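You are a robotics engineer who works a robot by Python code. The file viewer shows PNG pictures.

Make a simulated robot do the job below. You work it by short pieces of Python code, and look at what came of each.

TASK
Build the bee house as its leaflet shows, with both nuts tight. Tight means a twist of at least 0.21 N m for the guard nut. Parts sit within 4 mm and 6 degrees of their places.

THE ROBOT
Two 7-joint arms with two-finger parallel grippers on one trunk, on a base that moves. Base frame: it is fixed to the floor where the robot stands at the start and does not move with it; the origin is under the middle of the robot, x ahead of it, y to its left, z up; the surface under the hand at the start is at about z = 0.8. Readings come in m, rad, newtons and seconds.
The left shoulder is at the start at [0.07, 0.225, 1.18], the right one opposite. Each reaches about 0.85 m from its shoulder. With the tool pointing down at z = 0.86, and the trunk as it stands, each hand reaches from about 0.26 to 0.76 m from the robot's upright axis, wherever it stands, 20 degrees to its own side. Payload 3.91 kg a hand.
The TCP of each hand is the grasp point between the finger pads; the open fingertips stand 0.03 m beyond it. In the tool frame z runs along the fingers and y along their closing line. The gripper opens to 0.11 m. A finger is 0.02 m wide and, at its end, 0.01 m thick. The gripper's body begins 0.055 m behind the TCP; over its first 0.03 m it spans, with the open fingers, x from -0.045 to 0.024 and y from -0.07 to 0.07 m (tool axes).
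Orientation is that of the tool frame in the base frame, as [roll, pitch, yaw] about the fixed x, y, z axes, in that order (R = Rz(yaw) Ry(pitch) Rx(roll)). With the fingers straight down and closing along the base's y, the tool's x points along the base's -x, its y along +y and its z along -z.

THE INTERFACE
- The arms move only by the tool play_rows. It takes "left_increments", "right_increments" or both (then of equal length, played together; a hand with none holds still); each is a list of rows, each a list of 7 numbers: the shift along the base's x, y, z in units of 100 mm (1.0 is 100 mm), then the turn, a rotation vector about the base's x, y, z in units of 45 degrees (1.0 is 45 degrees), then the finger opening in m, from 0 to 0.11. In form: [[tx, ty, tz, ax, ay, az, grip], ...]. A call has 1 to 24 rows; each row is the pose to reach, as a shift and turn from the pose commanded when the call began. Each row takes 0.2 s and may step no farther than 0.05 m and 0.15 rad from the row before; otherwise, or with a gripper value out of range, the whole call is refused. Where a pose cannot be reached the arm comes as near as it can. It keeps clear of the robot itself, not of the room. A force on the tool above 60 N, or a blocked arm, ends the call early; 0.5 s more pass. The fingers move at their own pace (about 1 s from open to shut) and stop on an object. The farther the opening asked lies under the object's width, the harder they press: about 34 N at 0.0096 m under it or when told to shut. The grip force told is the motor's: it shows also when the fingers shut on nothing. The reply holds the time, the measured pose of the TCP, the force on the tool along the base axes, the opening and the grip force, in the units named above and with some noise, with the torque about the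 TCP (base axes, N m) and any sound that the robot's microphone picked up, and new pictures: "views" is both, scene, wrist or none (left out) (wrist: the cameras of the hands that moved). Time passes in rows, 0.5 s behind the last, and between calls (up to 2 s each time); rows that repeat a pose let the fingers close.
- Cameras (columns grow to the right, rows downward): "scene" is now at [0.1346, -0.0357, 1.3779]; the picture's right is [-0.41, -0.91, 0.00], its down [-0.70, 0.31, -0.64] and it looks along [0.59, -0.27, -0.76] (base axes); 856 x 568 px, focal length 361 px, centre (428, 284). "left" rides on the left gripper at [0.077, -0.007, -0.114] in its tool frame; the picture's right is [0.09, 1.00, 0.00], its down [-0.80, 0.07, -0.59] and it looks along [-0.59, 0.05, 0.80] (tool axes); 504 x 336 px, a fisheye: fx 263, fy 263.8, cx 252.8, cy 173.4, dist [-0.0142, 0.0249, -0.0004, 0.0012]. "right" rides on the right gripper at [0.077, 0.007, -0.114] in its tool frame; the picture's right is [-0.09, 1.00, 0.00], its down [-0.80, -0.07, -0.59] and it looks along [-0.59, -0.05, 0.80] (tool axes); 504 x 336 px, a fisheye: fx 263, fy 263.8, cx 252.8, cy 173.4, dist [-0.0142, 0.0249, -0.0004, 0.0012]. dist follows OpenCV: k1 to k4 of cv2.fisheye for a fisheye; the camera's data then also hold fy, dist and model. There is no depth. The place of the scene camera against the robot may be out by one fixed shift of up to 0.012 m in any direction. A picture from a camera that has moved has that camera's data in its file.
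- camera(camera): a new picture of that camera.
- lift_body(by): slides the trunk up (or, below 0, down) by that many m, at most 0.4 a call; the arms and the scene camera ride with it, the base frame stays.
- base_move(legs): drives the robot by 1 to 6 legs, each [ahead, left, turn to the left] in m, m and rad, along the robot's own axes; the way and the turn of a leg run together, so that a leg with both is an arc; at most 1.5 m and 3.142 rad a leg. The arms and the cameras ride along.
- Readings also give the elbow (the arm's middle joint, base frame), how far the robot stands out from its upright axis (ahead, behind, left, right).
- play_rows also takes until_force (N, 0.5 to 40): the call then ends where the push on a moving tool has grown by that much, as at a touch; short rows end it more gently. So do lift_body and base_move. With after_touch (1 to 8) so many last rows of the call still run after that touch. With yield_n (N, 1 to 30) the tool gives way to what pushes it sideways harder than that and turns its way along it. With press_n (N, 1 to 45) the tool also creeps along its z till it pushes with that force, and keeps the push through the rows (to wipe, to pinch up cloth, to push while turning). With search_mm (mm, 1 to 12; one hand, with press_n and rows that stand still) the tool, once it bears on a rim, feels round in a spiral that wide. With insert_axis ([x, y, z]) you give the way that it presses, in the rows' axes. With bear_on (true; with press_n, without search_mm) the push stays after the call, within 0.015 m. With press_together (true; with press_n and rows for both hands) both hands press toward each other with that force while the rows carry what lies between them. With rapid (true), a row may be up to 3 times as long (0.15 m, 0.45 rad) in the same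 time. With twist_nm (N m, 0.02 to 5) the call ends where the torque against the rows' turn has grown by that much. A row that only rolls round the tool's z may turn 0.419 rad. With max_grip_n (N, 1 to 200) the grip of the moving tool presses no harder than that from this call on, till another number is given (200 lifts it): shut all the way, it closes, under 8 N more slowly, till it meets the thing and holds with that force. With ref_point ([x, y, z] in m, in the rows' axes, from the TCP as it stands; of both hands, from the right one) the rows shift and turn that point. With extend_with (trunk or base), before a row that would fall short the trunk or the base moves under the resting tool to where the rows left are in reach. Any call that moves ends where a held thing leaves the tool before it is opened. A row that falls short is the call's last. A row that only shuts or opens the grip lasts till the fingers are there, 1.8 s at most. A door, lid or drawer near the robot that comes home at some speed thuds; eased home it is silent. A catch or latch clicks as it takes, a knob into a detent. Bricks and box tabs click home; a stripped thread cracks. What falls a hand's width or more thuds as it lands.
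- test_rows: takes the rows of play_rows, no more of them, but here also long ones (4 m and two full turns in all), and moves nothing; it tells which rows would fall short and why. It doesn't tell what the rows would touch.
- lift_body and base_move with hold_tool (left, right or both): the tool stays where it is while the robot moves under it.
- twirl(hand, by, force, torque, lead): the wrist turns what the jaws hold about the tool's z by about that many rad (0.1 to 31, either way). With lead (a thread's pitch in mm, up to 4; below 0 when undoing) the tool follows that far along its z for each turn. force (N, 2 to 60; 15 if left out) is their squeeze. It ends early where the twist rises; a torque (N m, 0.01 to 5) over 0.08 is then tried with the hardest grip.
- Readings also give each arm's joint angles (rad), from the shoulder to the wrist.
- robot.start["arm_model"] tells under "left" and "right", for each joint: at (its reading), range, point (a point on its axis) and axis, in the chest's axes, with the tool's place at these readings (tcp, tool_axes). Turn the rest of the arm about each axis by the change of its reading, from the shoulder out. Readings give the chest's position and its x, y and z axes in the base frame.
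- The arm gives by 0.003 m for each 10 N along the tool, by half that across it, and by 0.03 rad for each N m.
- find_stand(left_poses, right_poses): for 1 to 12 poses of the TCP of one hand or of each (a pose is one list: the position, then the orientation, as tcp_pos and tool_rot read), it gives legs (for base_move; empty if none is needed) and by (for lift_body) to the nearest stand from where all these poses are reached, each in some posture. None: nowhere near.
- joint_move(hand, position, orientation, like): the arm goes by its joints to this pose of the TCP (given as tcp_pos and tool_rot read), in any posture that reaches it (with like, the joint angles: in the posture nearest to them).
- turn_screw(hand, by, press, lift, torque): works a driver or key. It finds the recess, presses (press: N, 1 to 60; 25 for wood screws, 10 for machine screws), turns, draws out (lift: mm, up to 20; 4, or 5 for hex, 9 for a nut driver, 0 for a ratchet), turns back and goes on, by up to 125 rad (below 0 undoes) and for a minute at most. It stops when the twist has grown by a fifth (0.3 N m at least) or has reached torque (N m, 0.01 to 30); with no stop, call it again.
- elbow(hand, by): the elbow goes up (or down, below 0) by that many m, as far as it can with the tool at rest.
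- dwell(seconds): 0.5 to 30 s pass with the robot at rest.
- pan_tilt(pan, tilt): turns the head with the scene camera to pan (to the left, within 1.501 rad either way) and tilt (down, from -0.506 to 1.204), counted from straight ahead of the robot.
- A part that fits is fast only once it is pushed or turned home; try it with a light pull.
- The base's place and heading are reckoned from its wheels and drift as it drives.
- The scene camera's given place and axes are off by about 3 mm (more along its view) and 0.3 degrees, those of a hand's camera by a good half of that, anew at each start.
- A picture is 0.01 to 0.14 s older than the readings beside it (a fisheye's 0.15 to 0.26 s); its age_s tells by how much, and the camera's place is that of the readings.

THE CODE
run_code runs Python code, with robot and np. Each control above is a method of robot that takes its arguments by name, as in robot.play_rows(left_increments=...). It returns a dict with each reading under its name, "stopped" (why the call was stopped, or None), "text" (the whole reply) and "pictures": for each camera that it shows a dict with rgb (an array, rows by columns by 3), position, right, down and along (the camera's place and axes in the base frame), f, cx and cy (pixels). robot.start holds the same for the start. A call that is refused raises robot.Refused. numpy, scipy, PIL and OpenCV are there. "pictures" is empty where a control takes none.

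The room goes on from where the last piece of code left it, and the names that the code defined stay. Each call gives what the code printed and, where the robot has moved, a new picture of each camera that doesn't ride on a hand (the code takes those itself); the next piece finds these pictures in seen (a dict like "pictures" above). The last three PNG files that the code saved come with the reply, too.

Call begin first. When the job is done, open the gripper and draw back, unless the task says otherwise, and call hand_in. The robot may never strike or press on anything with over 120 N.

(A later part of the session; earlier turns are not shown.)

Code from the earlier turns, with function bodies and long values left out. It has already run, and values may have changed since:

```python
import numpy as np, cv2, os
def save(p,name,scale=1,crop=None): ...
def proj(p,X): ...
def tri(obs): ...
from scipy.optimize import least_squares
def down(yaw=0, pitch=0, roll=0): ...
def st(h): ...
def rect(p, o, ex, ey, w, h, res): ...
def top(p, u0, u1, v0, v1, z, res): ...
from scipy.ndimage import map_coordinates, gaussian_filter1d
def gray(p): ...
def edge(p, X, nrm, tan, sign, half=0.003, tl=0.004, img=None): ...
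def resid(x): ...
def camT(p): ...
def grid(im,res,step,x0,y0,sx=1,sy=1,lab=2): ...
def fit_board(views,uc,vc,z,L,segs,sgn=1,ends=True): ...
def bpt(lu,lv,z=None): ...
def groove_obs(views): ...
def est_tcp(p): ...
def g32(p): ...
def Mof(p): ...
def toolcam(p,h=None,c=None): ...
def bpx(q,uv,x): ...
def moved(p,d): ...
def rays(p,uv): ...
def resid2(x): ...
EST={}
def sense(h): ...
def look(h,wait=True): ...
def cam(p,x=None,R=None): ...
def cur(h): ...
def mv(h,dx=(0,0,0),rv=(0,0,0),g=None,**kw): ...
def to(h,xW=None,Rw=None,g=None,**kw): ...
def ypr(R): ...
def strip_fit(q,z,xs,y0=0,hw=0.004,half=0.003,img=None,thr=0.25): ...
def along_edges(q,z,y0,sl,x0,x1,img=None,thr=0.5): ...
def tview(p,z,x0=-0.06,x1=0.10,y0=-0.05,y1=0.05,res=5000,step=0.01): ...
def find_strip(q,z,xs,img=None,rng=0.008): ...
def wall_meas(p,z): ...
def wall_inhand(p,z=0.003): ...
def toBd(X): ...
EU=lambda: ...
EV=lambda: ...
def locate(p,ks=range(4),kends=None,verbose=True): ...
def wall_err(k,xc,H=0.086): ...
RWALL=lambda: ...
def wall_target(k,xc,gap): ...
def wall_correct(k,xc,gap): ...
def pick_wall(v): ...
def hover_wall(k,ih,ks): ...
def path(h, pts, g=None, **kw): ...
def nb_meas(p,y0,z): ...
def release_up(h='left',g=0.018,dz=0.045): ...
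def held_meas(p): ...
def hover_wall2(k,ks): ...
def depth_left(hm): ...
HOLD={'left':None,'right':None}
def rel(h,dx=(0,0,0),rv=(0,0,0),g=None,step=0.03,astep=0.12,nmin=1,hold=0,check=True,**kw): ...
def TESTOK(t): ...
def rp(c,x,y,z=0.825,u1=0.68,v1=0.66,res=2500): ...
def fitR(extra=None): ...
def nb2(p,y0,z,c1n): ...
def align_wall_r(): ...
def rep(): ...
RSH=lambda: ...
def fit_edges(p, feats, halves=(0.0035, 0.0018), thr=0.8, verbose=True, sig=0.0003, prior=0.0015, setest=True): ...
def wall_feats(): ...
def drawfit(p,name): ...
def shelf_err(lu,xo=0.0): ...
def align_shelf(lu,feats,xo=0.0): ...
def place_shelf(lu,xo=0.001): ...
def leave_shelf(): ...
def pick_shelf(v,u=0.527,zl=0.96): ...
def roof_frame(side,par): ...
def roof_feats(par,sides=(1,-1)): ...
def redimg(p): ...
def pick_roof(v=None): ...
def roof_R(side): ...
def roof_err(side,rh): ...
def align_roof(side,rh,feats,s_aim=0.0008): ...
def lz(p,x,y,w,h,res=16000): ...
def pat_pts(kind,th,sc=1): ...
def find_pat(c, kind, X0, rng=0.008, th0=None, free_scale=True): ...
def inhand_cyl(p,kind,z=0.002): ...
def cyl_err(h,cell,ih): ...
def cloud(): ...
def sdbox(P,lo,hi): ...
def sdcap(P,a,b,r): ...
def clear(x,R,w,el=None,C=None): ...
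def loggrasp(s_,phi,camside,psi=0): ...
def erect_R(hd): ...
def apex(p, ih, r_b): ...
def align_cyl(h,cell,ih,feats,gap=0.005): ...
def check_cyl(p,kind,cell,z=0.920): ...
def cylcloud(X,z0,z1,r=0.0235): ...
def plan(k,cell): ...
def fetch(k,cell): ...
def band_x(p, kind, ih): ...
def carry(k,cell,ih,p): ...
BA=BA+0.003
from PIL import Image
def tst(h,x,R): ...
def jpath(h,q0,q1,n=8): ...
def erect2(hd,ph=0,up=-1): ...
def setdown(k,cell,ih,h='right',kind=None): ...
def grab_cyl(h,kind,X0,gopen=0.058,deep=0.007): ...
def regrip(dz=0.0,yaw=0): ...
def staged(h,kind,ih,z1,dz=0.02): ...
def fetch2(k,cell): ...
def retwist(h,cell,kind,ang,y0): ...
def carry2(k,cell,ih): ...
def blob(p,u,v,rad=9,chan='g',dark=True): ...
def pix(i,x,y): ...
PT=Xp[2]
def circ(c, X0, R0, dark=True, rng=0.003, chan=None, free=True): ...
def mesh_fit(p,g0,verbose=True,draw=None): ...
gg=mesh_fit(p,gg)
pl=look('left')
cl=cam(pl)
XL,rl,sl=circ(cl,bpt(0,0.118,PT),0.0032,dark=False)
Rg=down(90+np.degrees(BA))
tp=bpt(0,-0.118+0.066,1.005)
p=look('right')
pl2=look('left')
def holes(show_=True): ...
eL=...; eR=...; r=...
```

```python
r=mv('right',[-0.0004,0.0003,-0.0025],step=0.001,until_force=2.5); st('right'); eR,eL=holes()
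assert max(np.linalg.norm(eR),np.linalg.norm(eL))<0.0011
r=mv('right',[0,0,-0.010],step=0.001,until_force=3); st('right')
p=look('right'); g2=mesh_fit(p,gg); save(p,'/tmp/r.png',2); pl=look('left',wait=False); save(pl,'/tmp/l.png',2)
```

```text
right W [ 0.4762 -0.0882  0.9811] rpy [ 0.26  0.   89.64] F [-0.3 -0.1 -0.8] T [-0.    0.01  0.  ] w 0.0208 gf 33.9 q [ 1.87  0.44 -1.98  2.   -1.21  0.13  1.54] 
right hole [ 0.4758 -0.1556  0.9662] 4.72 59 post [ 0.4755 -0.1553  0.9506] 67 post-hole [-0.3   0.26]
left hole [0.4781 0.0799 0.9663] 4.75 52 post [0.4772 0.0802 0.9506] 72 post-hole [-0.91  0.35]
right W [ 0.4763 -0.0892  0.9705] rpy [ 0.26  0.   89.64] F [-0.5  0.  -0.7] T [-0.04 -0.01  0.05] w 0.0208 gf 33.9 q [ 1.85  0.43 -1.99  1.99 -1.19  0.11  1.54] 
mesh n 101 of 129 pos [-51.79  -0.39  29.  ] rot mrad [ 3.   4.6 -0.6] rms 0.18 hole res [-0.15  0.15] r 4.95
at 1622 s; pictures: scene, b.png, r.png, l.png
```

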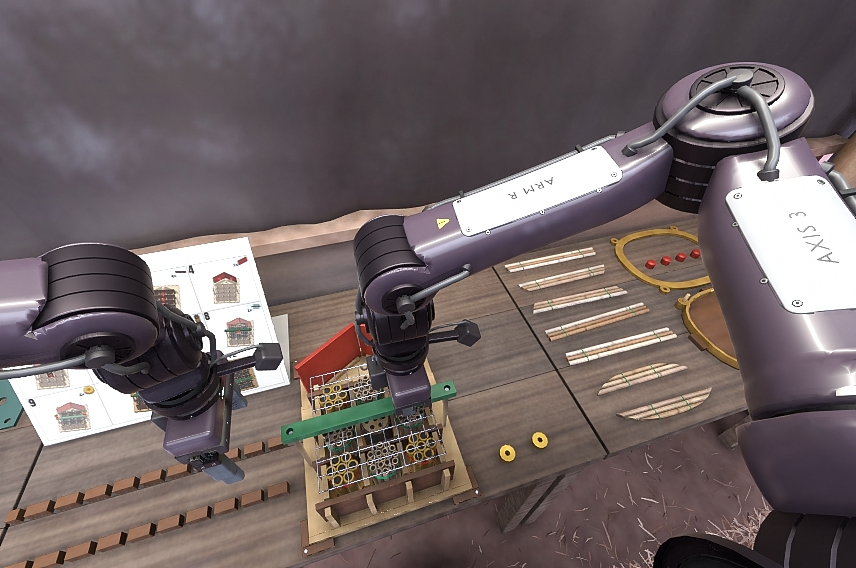

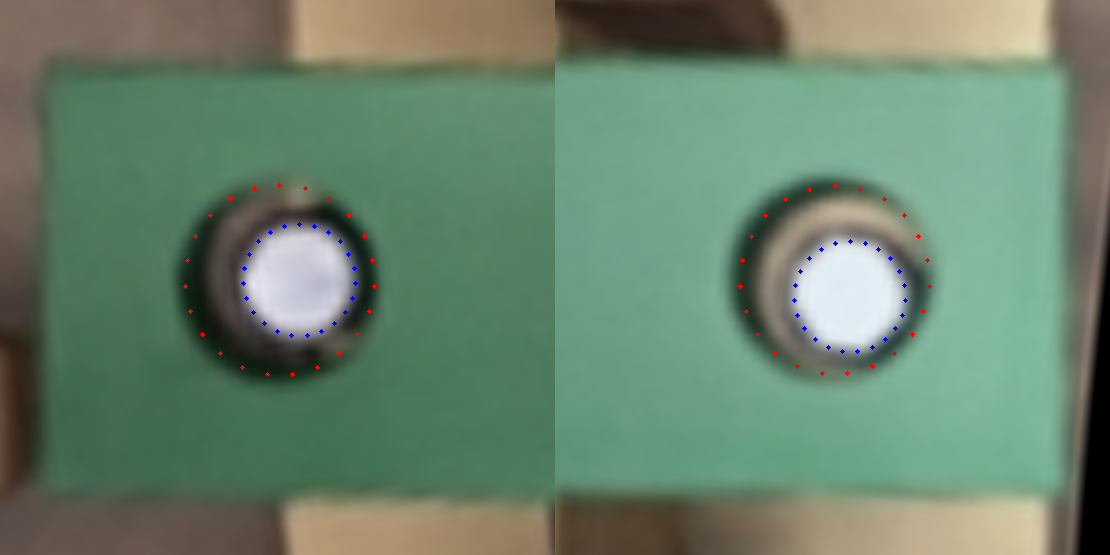

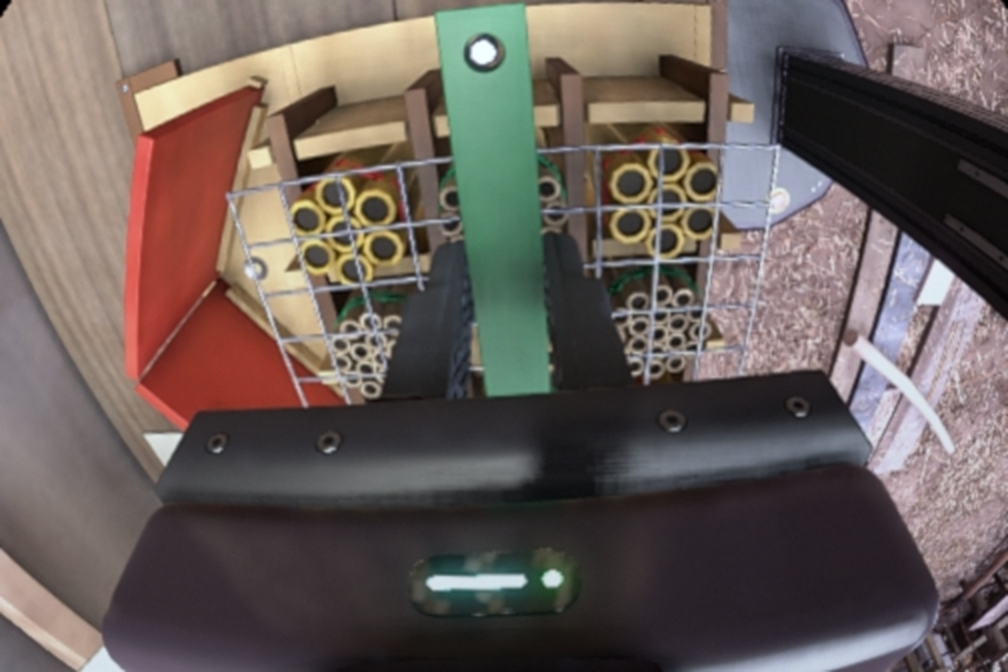

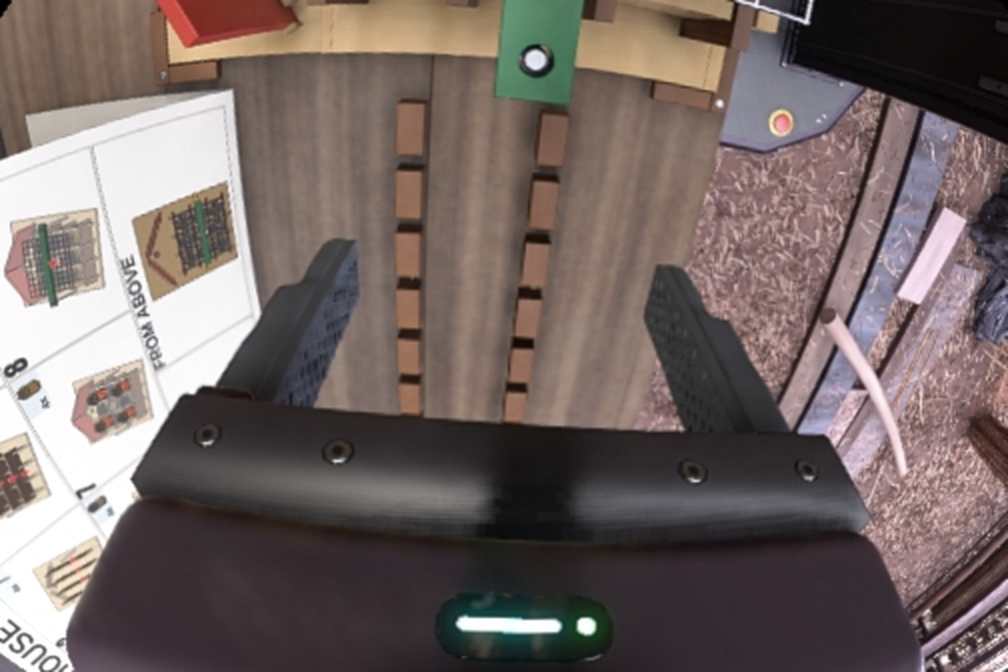

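```python
r=mv('right',[0,0,-0.024],step=0.0012,until_force=3); st('right')
assert cur('right')[0][2]<0.954
HOLD['right']=None; r=mv('right',g=0.032,hold=4); st('right')
r=mv('right',[0,0,0.04],step=0.006,until_force=3); st('right')
r=mv('right',g=0.07,hold=2)
r=to('left',[0.50,0.36,1.02],down(150),step=0.025)
r=to('right',[0.53,-0.11,1.0],down(130),step=0.02); p=look('right'); save(p,'/tmp/r.png',2.5)
```

```text
right W [ 0.4748 -0.0888  0.9515] rpy [ 0.15  0.17 89.47] F [ 0.2 -0.2 -0.3] T [-0.05 -0.05  0.02] w 0.0208 gf 33.5 q [ 1.82  0.41 -2.03  1.97 -1.16  0.07  1.53] STOP: stopped in row 19 (right hand): the force on the tool changed by as much as was asked; the commanded pose now lies on the row's line, as far along as the tool got
right W [ 0.4752 -0.0886  0.9516] rpy [ 0.26  0.17 89.47] F [ 0.3 -0.1  1.2] T [ 0.   -0.01 -0.02] w 0.0319 gf 0.2 q [ 1.82  0.41 -2.03  1.97 -1.16  0.07  1.53] 
right W [ 0.4744 -0.0882  0.9932] rpy [ 0.15  0.17 89.47] F [ 0.2  0.8 -0.1] T [-0.04 -0.    0.01] w 0.0319 gf 0.2 q [ 1.89  0.44 -1.96  2.01 -1.23  0.16  1.55]
at 1636 s; pictures: scene, r.png
```

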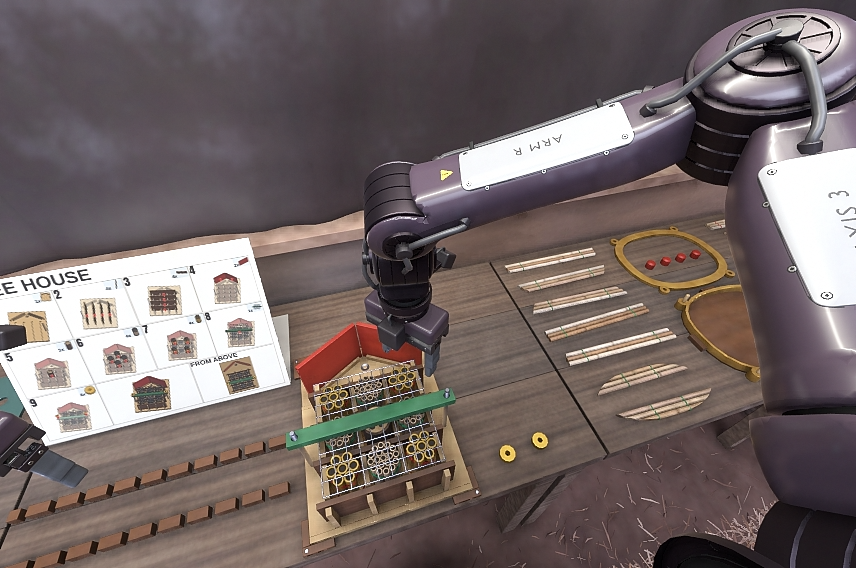

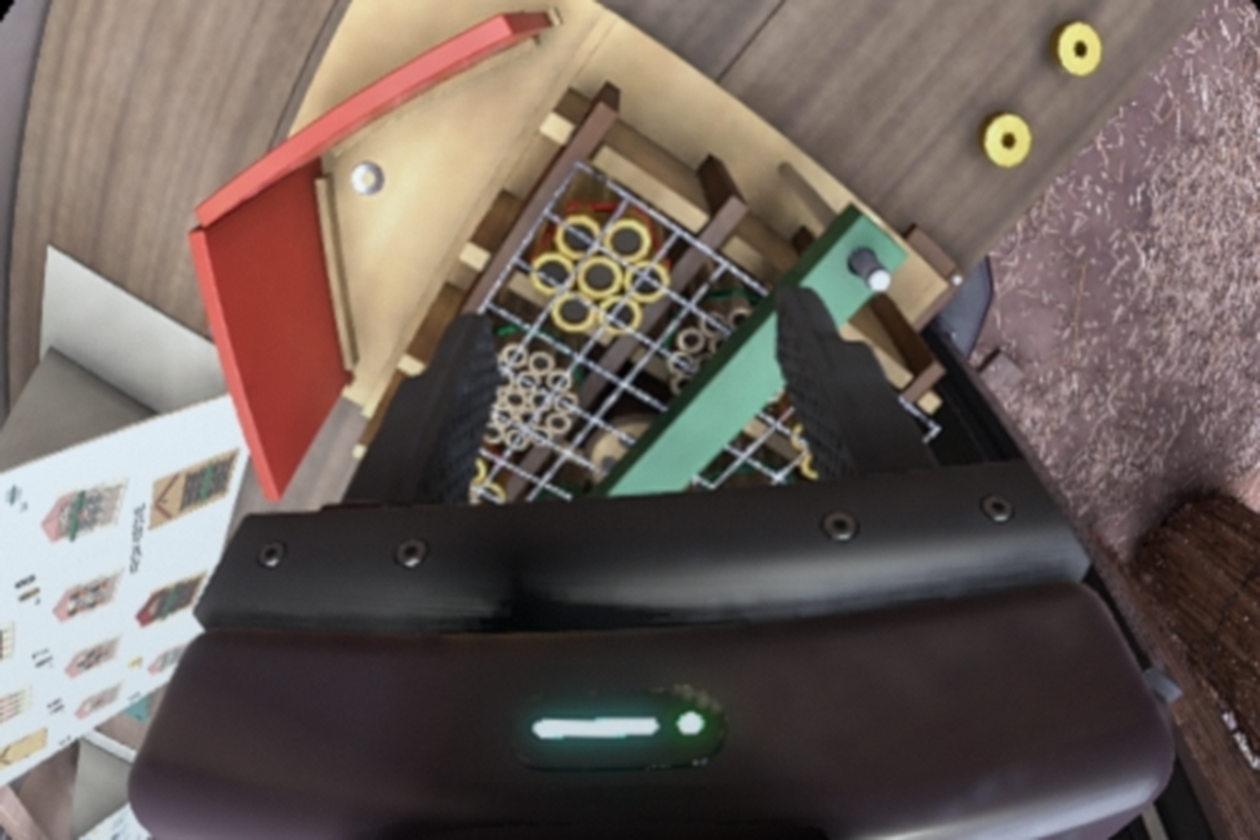

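```python
h='right'; NV=[]
r=to(h,[0.50,-0.28,1.0],down(150),step=0.025)
for x,y in [([0.50,-0.30,0.88],180),([0.41,-0.30,0.875],180),([0.37,-0.28,0.875],180)]:
    r=to(h,x,down(y),g=0.07,step=0.015); EST[h]=None; p=look(h); NV.append(p); st(h)
ims=[np.asarray(p['rgb']).astype(np.uint8)[:210] for p in NV]
Image.fromarray(np.vstack(ims)).resize((1008,1260),Image.LANCZOS).save('/tmp/a.png')
r=to('left',[0.52,0.38,1.02],down(180,35),step=0.02); pl=look('left'); save(pl,'/tmp/l.png',2.5); st('left')
```

```text
right W [ 0.5004 -0.2999  0.8813] rpy [ 2.0000e-02  2.3000e-01 -1.7994e+02] F [ 0.9 -0.1 -0.2] T [0.   0.03 0.  ] w 0.07 gf 0.0 q [ 1.74  0.99 -2.21  1.9  -1.06 -0.07 -0.71] 
right W [ 0.4095 -0.3004  0.8754] rpy [ -0.21  -0.23 179.6 ] F [-0.1 -0.7  0.4] T [ 0.02 -0.04  0.  ] w 0.07 gf 0.0 q [ 1.62  1.22 -2.15  2.16 -1.11 -0.27 -0.68] 
right W [ 0.369  -0.2793  0.878 ] rpy [   0.32    0.   -179.89] F [0.3 0.3 1.3] T [-0.04 -0.02  0.  ] w 0.07 gf 0.1 q [ 1.58  1.22 -2.16  2.29 -1.12 -0.37 -0.58] 
Traceback (most recent call last):
  File "code150", line 7, in <module>
    r=to('left',[0.52,0.38,1.02],down(180,35),step=0.02); pl=look('left'); save(pl,'/tmp/l.png',2.5); st('left')
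  File "code20", line 31, in to
    return mv(h,np.zeros(3) if xW is None else np.array(xW,float)-x,np.zeros(3) if Rw is None else (Rw*R.inv()).as_rotvec(),g,**kw)
  File "code20", line 25, in mv
    x,R=cur(h); r=rel(h,dx,rv,g,**kw); x=x+np.array(dx); R=Rot.from_rotvec(rv)*R; xm,Rm=poseW(h)
                  ~~~^^^^^^^^^^^^^^^^
  File "code35", line 8, in rel
    if 'short' in t['text'] and not TESTOK(t): raise RuntimeError('test_rows: '+t['text'])
                                               ^^^^^^^^^^^^^^^^^^^^^^^^^^^^^^^^^^^^^^^^^^^
RuntimeError: test_rows: left hand would fall short: row 8, 9, 10 (row 8: joint 3, 5 at its end (1 is at the shoulder); short by 0.005 m and 0.105 rad; another posture of the arm reaches the last pose; with extend_with the robot looks for a place from which the rows are in reach)
at 1644 s; pictures: scene, a.png
```

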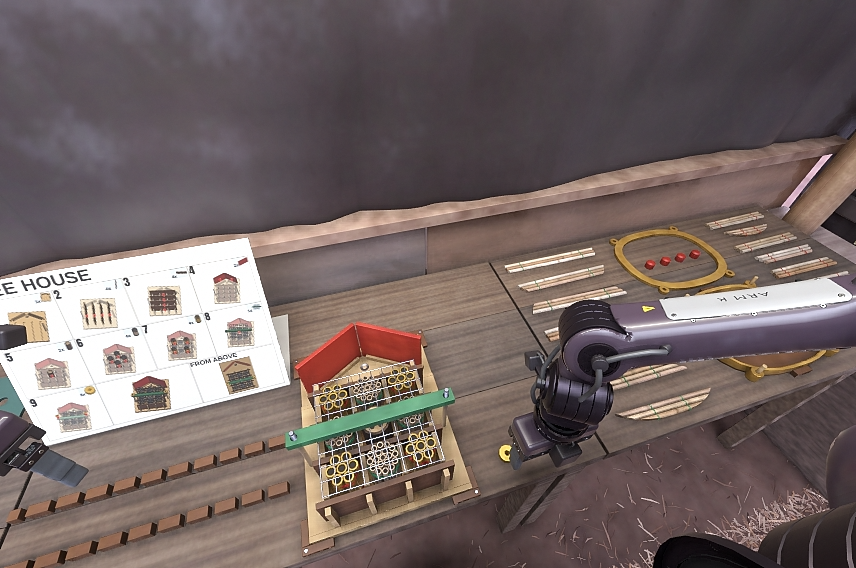

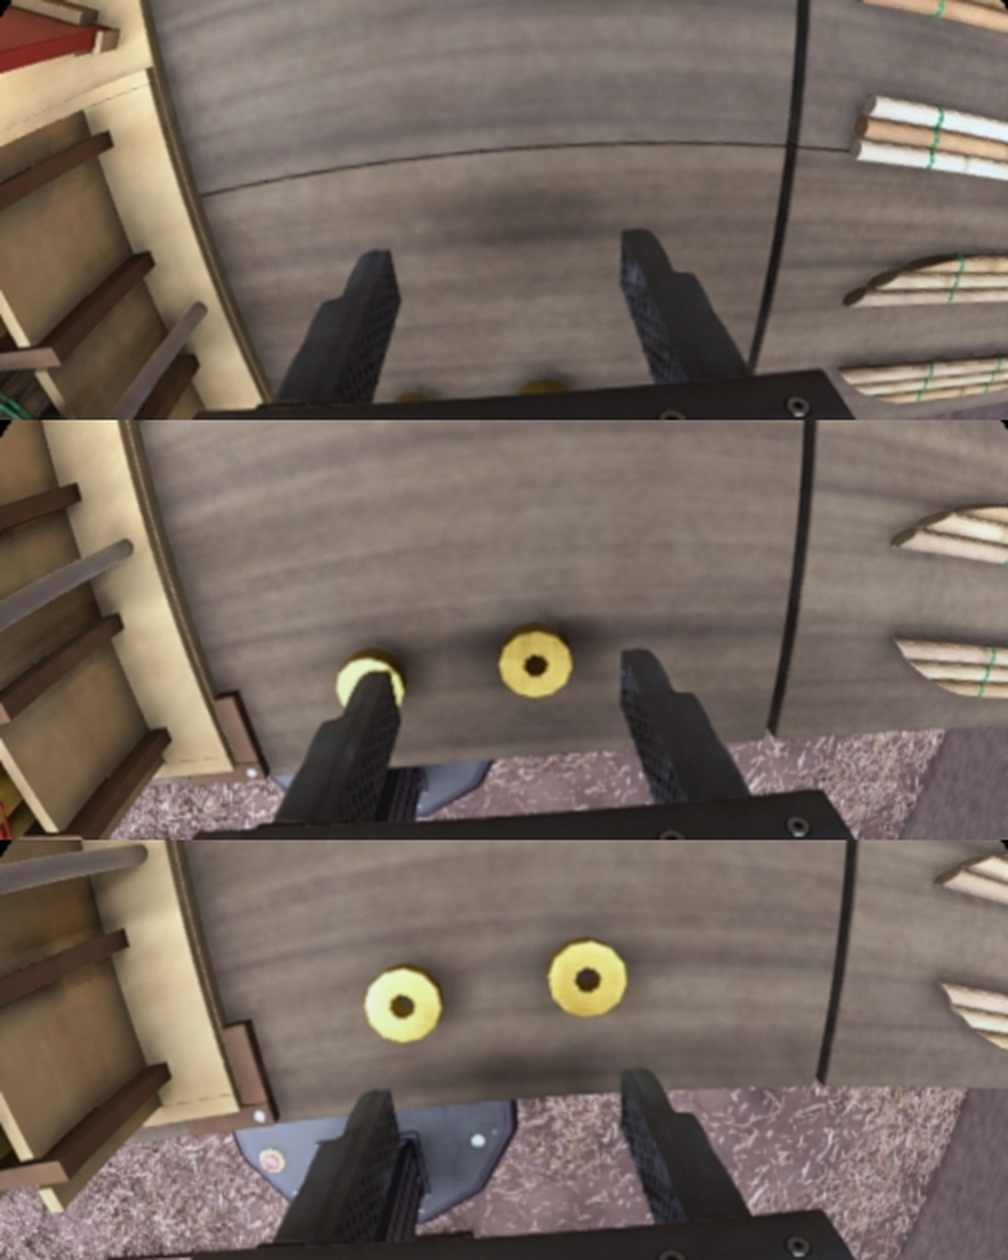

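```python
r=to('left',[0.55,0.38,0.97],down(90),step=0.02); pl=look('left'); st('left')
c=cam(pl); ey=np.array([0.655-0.812,0,0.80-1.067]); L=np.linalg.norm(ey); ey/=L
im=rect(c,np.array([0.812,0.55,1.067])+ey*0.19,[0,-1,0],ey,0.33,L-0.19,4500); Image.fromarray(im).save('/tmp/l.png')
r=to(h,[0.45,-0.28,0.875],down(180,0),step=0.015)
r=to(h,[0.455,-0.28,0.86],down(180,-25),step=0.015); EST[h]=None; p=look(h); NV.append(p); st(h); save(p,'/tmp/r.png',6,crop=(170,20,350,160))
ob1=[];ob2=[]
for i,x,y,o in [(1,535,665-420,ob2),(2,588,980-840,ob2),(2,403,1006-840,ob1)]:
    u,v,rr=blob(NV[i],x/2-0.25,y/2-0.25,10,chan='g'); o.append((cam(NV[i]),u,v))
print(tri(ob2))
```

```text
left W [0.5506 0.3791 0.9702] rpy [ 1.500e-01 -6.000e-02  9.016e+01] F [0.5 0.9 0.3] T [-0.01 -0.03 -0.02] w 0.0901 gf 0.0 q [ 2.05  1.1  -2.33  1.66 -1.23  0.18 -2.63] 
right W [ 0.4553 -0.2805  0.8598] rpy [ 1.5000e-01  2.4870e+01 -1.7977e+02] F [ 0.1 -0.5 -0.1] T [-0.01  0.01 -0.01] w 0.07 gf 0.1 q [ 1.42  1.3  -2.15  2.22 -0.57 -0.73 -1.  ] 
(array([ 0.39856405, -0.30962713,  0.81364629]), [array([0., 0.]), array([-0., -0.])])
at 1651 s; pictures: scene, l.png, r.png
```

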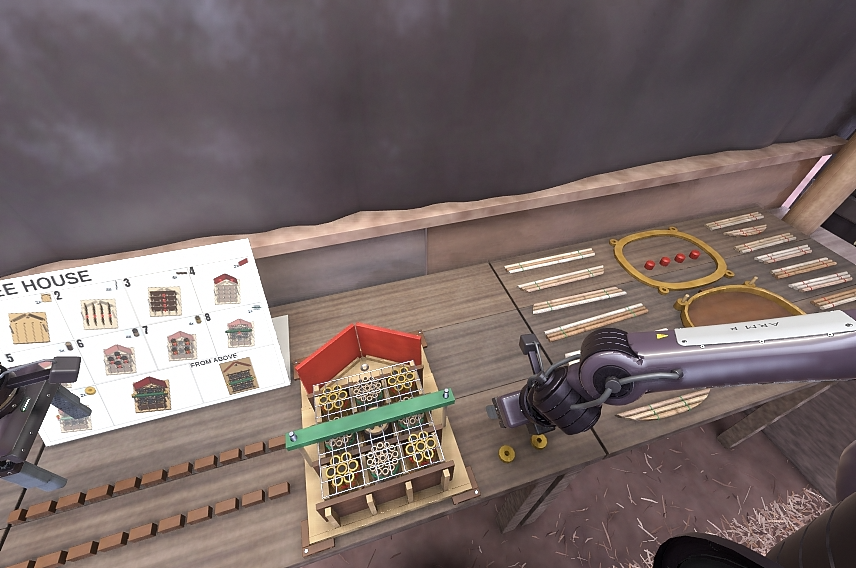

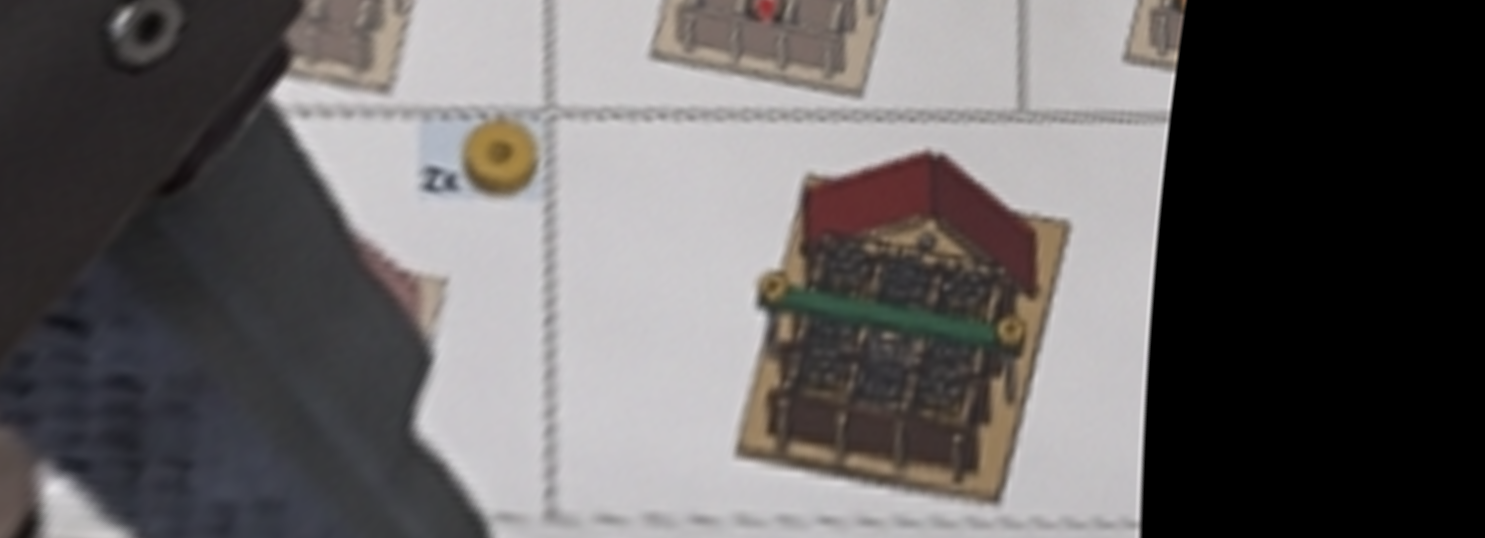

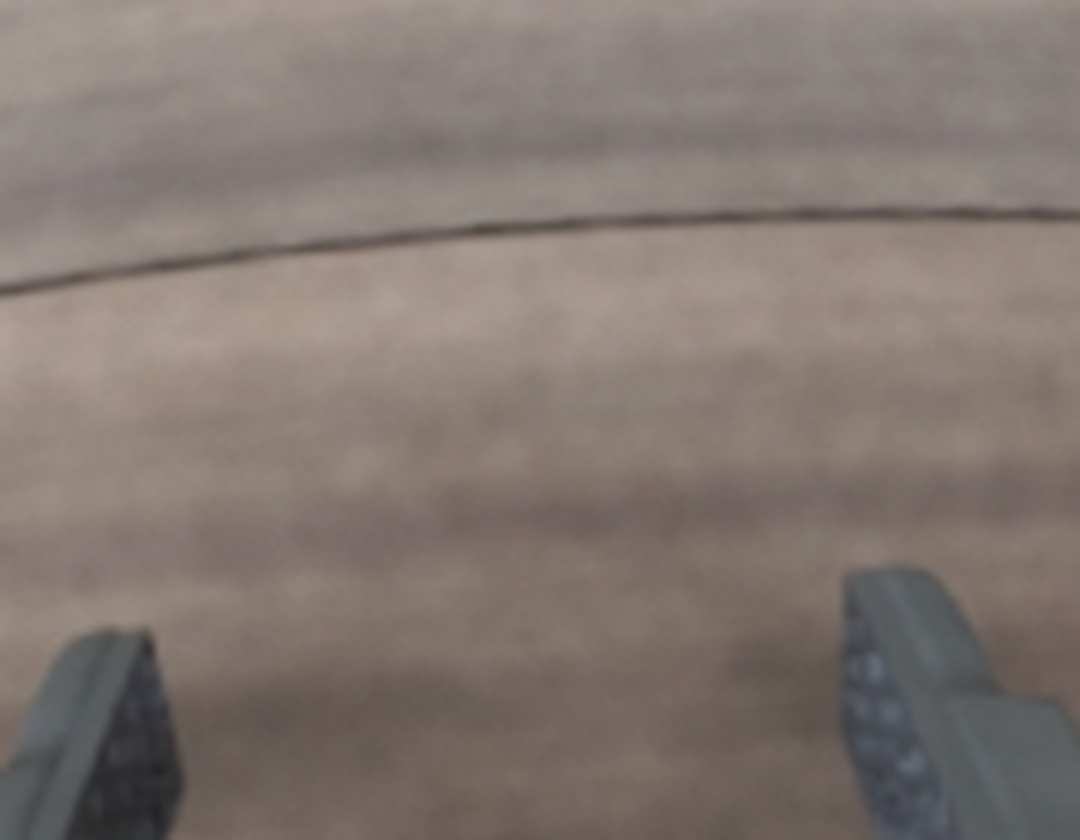

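```python
r=to('left',[0.52,0.36,1.02],down(150),step=0.025)
r=to(h,[0.47,-0.28,0.875],down(180,0),step=0.015)
r=to(h,[0.455,-0.275,0.865],down(180,22),step=0.015); EST[h]=None; p=look(h); NV[3]=p; st(h); save(p,'/tmp/r.png',6,crop=(170,30,350,170))
c=cam(p)
im=rect(c,[0.3986,-0.22,0.835],[0,-1,0],[0,0,-1],0.12,0.05,9000); Image.fromarray(grid(im,9000,0.005,-0.22,0.835,-1,-1,2)).save('/tmp/b.png')
```

```text
right W [ 0.4543 -0.2748  0.8659] rpy [ 9.0000e-02 -2.1430e+01  1.7971e+02] F [-0.8  0.4 -0.2] T [-0.02 -0.05 -0.01] w 0.07 gf 0.0 q [ 1.53  0.81 -2.06  1.69 -1.3   0.2  -0.72]
at 1657 s; pictures: scene, r.png, b.png
```

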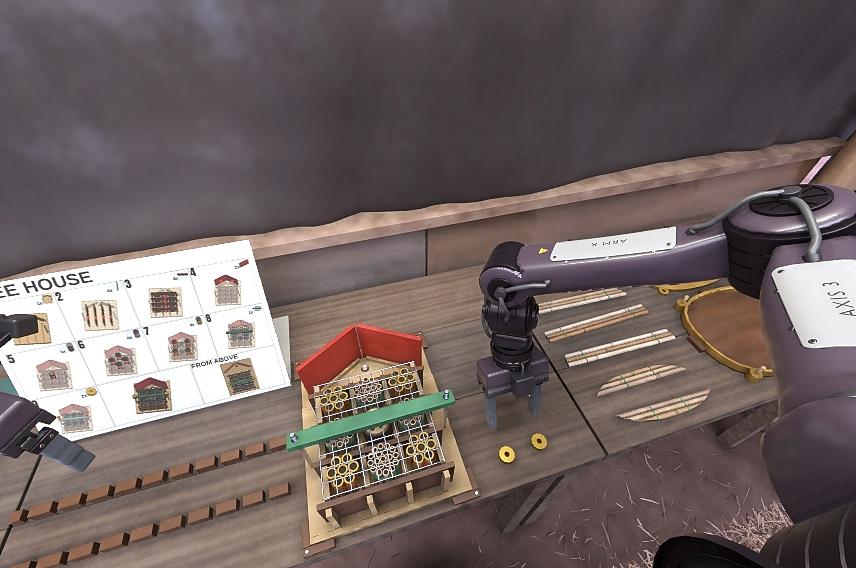

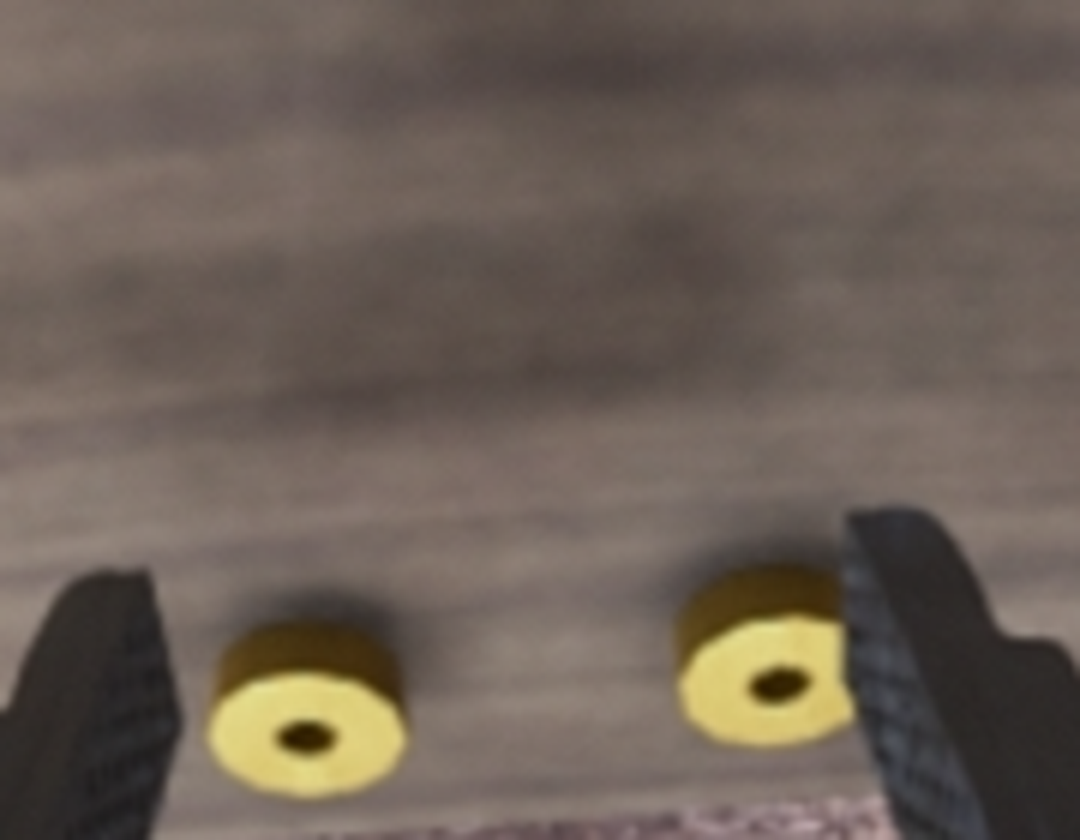

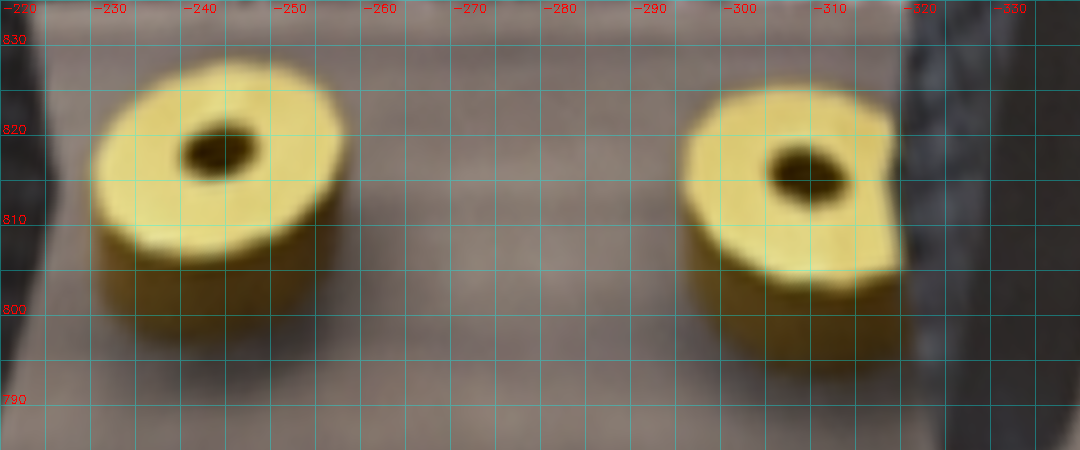

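```python
def yel(c):
    a=np.asarray(c['rgb']).astype(float); q=dict(c); q['rgb']=np.repeat(a[...,1:2],3,2); return q
def nut_fit(c,X0,rng=0.004):
    q=yel(c); Xo,ro,so=circ(q,X0,0.0137,dark=False,rng=rng); Xi,ri,si=circ(q,Xo,0.0042,dark=True,rng=0.001)
    return Xi,Xo,ro,ri,so,si
ob1=[(cam(NV[2]),*blob(NV[2],403/2,166/2,10)[:2]),(cam(NV[3]),*blob(NV[3],170+306/6,30+737/6,8)[:2])]
ob2=ob2[:2]+[(cam(NV[3]),*blob(NV[3],170+780/6,30+683/6,8)[:2])]
N1,res=tri(ob1); print(N1,res); N2,res=tri(ob2); print(N2,res); NT=(N1[2]+N2[2])/2
def grab_nut(N,yaw=180):
    r=to(h,[N[0],N[1],0.89],down(yaw),g=0.042,step=0.015); r=to(h,[N[0],N[1],0.856],step=0.008)
    for it in range(4):
        p=look(h); Xi,Xo,ro,ri,so,si=nut_fit(cam(p),np.array([N[0],N[1],NT])); dd=(Xi+Xo)/2-p['xe']; print(np.round(Xi,4),np.round(Xo,4),round(ro*1000,2),round(ri*1000,2),round(so),round(si),np.round(dd*1000,1))
        if np.abs(dd[:2]).max()<0.0006 or it==3: break
        mv(h,[dd[0]*0.85,dd[1]*0.85,0],hold=1)
    r=mv(h,[0,0,0.8345-p['xe'][2]],step=0.003,until_force=3); st(h); assert not r['stopped']
    zs=[]
    for i in range(3): EST[h]=None; p=look(h); zs.append(p['xe'][2])
    zt=np.mean(zs)-NT; Xi,Xo,ro,ri,so,si=nut_fit(toolcam(p),np.array([0,0,zt])); print('before closing',zs,np.round(Xi*1000,2),np.round(Xo*1000,2),round(ro*1000,2))
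    return zt,Xi,p
zt,Xi,p=grab_nut(N1); save(p,'/tmp/r.png',6,crop=(180,70,330,190))
```

```text
[ 0.39548653 -0.24356443  0.81582644] [array([ 0.2, -0. ]), array([-0.2,  0. ])]
[ 0.39930994 -0.30950168  0.81580985] [array([-0.1,  0.4]), array([ 0.2, -0.3]), array([-0.1, -0.1])]
[ 0.3954 -0.2445  0.8158] [ 0.3959 -0.2443  0.8158] 13.29 4.47 33 25 [  0.1  -0.8 -39.7]
[ 0.3953 -0.2438  0.8158] [ 0.3958 -0.244   0.8158] 13.37 4.43 34 27 [ -0.4   0.1 -40.2]
right W [ 0.3951 -0.2423  0.8347] rpy [ 9.0000e-02 -4.0000e-01 -1.7954e+02] F [-0.1 -0.9  0. ] T [-0.03 -0.02 -0.02] w 0.0419 gf 0.1 q [ 1.45  0.99 -2.13  2.12 -1.02 -0.38 -0.54] 
before closing [np.float64(0.8337985610103454), np.float64(0.8337993411804909), np.float64(0.8337993353335877)] [-0.6  -1.16 17.98] [-2.000e-02  1.000e-02  1.798e+01] 13.34
at 1665 s; pictures: scene, r.png
```

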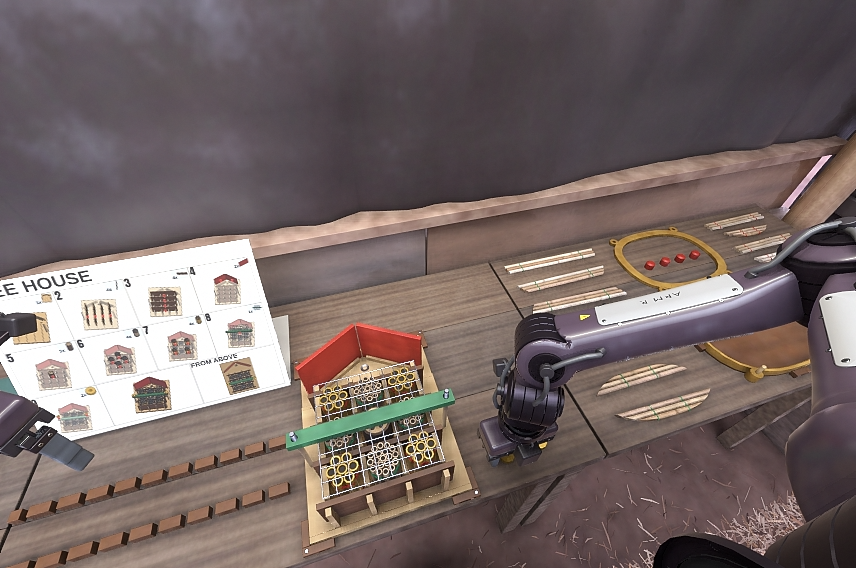

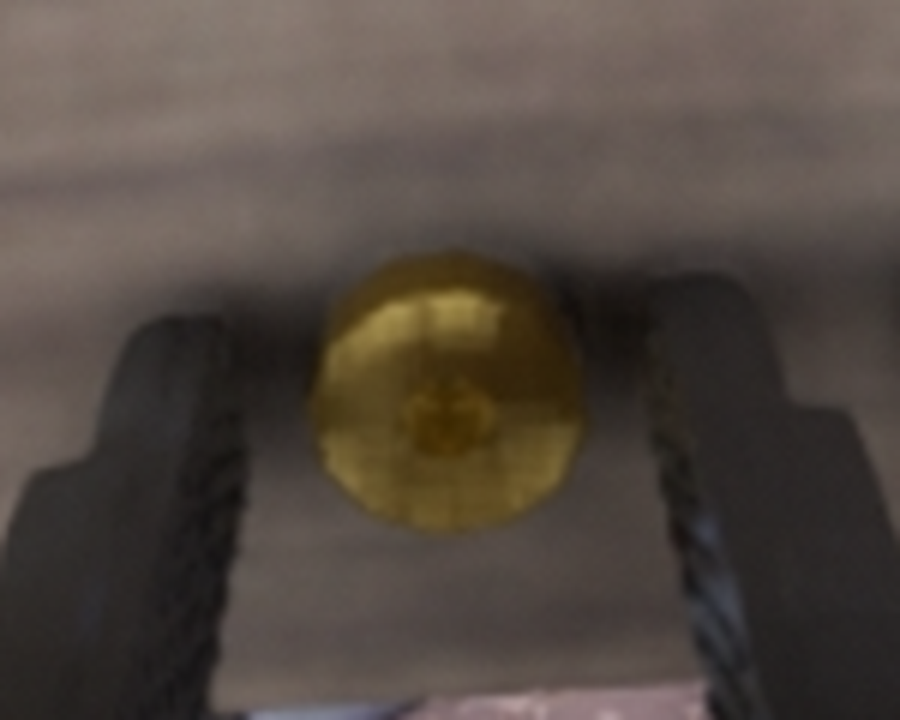

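```python
def nut_draw(p,z,name='/tmp/r.png',X=None):
    q=toolcam(p); im=rect(q,[0.025,-0.025,z],[0,1,0],[-1,0,0],0.05,0.05,16000).copy()
    im=np.clip(im.astype(float)*1.4,0,255).astype(np.uint8)
    im=grid(im,16000,0.005,-0.025,0.025,1,-1,1)
    if X is not None:
        for rr in [0.0137,0.0043]:
            for an in np.linspace(0,2*np.pi,36): cv2.circle(im,(int((X[1]+rr*np.sin(an)+0.025)*16000),int((0.025-X[0]-rr*np.cos(an))*16000)),2,(255,0,0),-1)
    Image.fromarray(im).save(name)
def nut_in(p,z):
    a=np.asarray(p['rgb']).astype(float); q=toolcam(p); q['rgb']=np.repeat(np.clip((a[...,0]-a[...,2])*2,0,255)[...,None],3,2)
    g=q['rgb'][...,0]; an=np.radians(np.r_[np.linspace(115,245,20)]); pts=[]
    rs=np.arange(0.009,0.019,0.0001)
    for a_ in an:
        U=np.array([np.cos(a_),np.sin(a_),0]); uv=proj(q,np.array([0,0,z])+rs[:,None]*U); pr=gaussian_filter1d(map_coordinates(g,[uv[:,1],uv[:,0]],order=1),3,order=1); pts.append(U[:2]*rs[pr.argmin()])
    pts=np.array(pts); s=least_squares(lambda x:(np.linalg.norm(pts-x,axis=1)-0.0137)/0.0002,np.zeros(2),loss='cauchy',x_scale=0.001)
    return np.r_[s.x,z]
def pick_nut(zt):
    r=mv(h,g=0.0,hold=6); st(h); HOLD[h]=r[h+'_grip_width']; assert 0.023<HOLD[h]<0.03
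    r=mv(h,[0,0,0.0035],step=0.002); p=look(h); n0=nut_in(p,zt); print(np.round(n0*1000,2)); z=cur(h)[0][2]; x=cur(h)[0]
    for w in [[x[0]+0.05,x[1]-0.005],[x[0]+0.10,(x[1]-0.27)/2],[x[0]+0.16,-0.27]]:
        r=to(h,[w[0],w[1],z],step=0.005,until_force=3); assert not r['stopped']; p=look(h); n1=nut_in(p,zt); print(np.round(n1*1000,2),r[h+'_grip_width']); 
    return n0,n1,p
n0,n1,p=pick_nut(zt); nut_draw(p,zt,X=n1)
```

```text
right W [ 0.395  -0.2423  0.8351] rpy [   0.26    0.   -179.54] F [ 0.2 -0.8  0.8] T [ 0.    0.06 -0.01] w 0.0264 gf 34.4 q [ 1.45  0.99 -2.13  2.12 -1.02 -0.39 -0.53] 
[ 0.49 -0.44 17.98]
[ 0.46 -0.47 17.98] 0.0264
[ 0.51 -0.44 17.98] 0.0264
[ 0.48 -0.45 17.98] 0.0264
at 1678 s; pictures: scene, r.png
```

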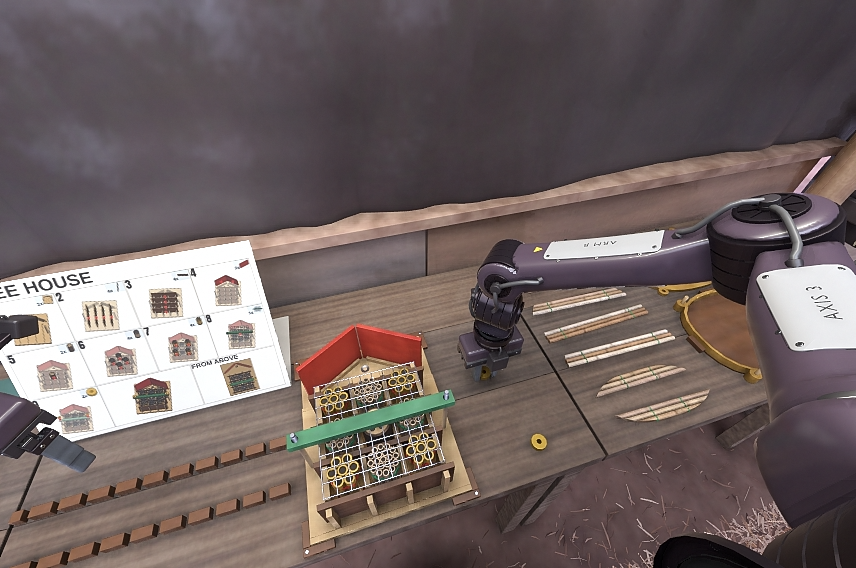

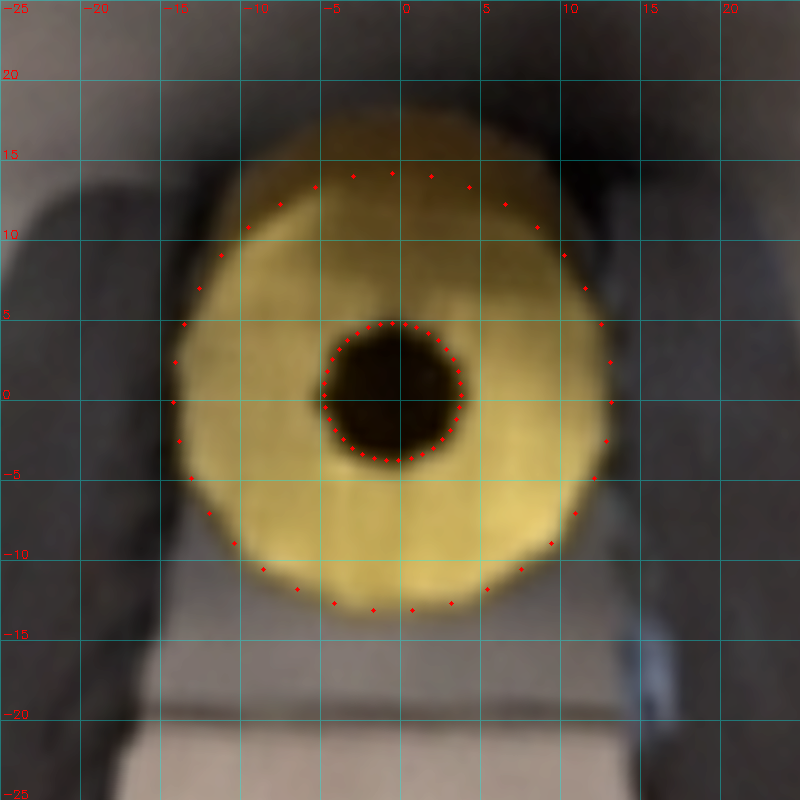

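```python
def nut_over(sg,yaw=180):
    x=cur(h)[0]
    r=to(h,[x[0],x[1],0.93],step=0.006); r=to(h,[x[0],x[1],1.03],step=0.008); p=look(h); print(np.round(nut_in(p,zt)*1000,2))
    P=bpt(0,sg*0.118,PT)+[0,-0.0015,0]
    r=to(h,[P[0],P[1],1.032],down(yaw),step=0.012); st(h); EST[h]=None
    p=look(h); print(np.round(nut_in(p,zt)*1000,2)); fit_edges(p,wall_feats(),halves=(0.004,0.0018),prior=0.003); drawfit(p,'/tmp/a.png')
    Xq,rq,sq=circ(cam(p),P,0.0031,dark=False,rng=0.004); print('post',np.round(Xq,4),rq,sq,np.round(toBd(Xq)*1000,1),'hand',np.round(p['xe'],4))
    return Xq,p
XP,p=nut_over(1)
```

```text
[ 0.51 -0.51 17.98]
right W [0.4747 0.0807 1.0331] rpy [-3.8000e-01  6.0000e-02  1.7983e+02] F [-0.3 -0.2 -0.9] T [-0.01 -0.    0.01] w 0.0264 gf 34.1 q [ 1.9  -0.08 -1.85  1.61 -1.24  0.31  0.12] 
[ 0.5  -0.48 17.98]
fit n 56 inliers u/v 19 19 d [ 0.35  0.7   2.84 -0.13 -0.1  -0.06] rms 0.25
post [0.4767 0.0819 0.9506] 0.003072444752106608 52.33095450892984 [-3.000e-01  1.180e+02  9.506e+02] hand [0.4764 0.0805 1.0345]
at 1693 s; pictures: scene, a.png
```

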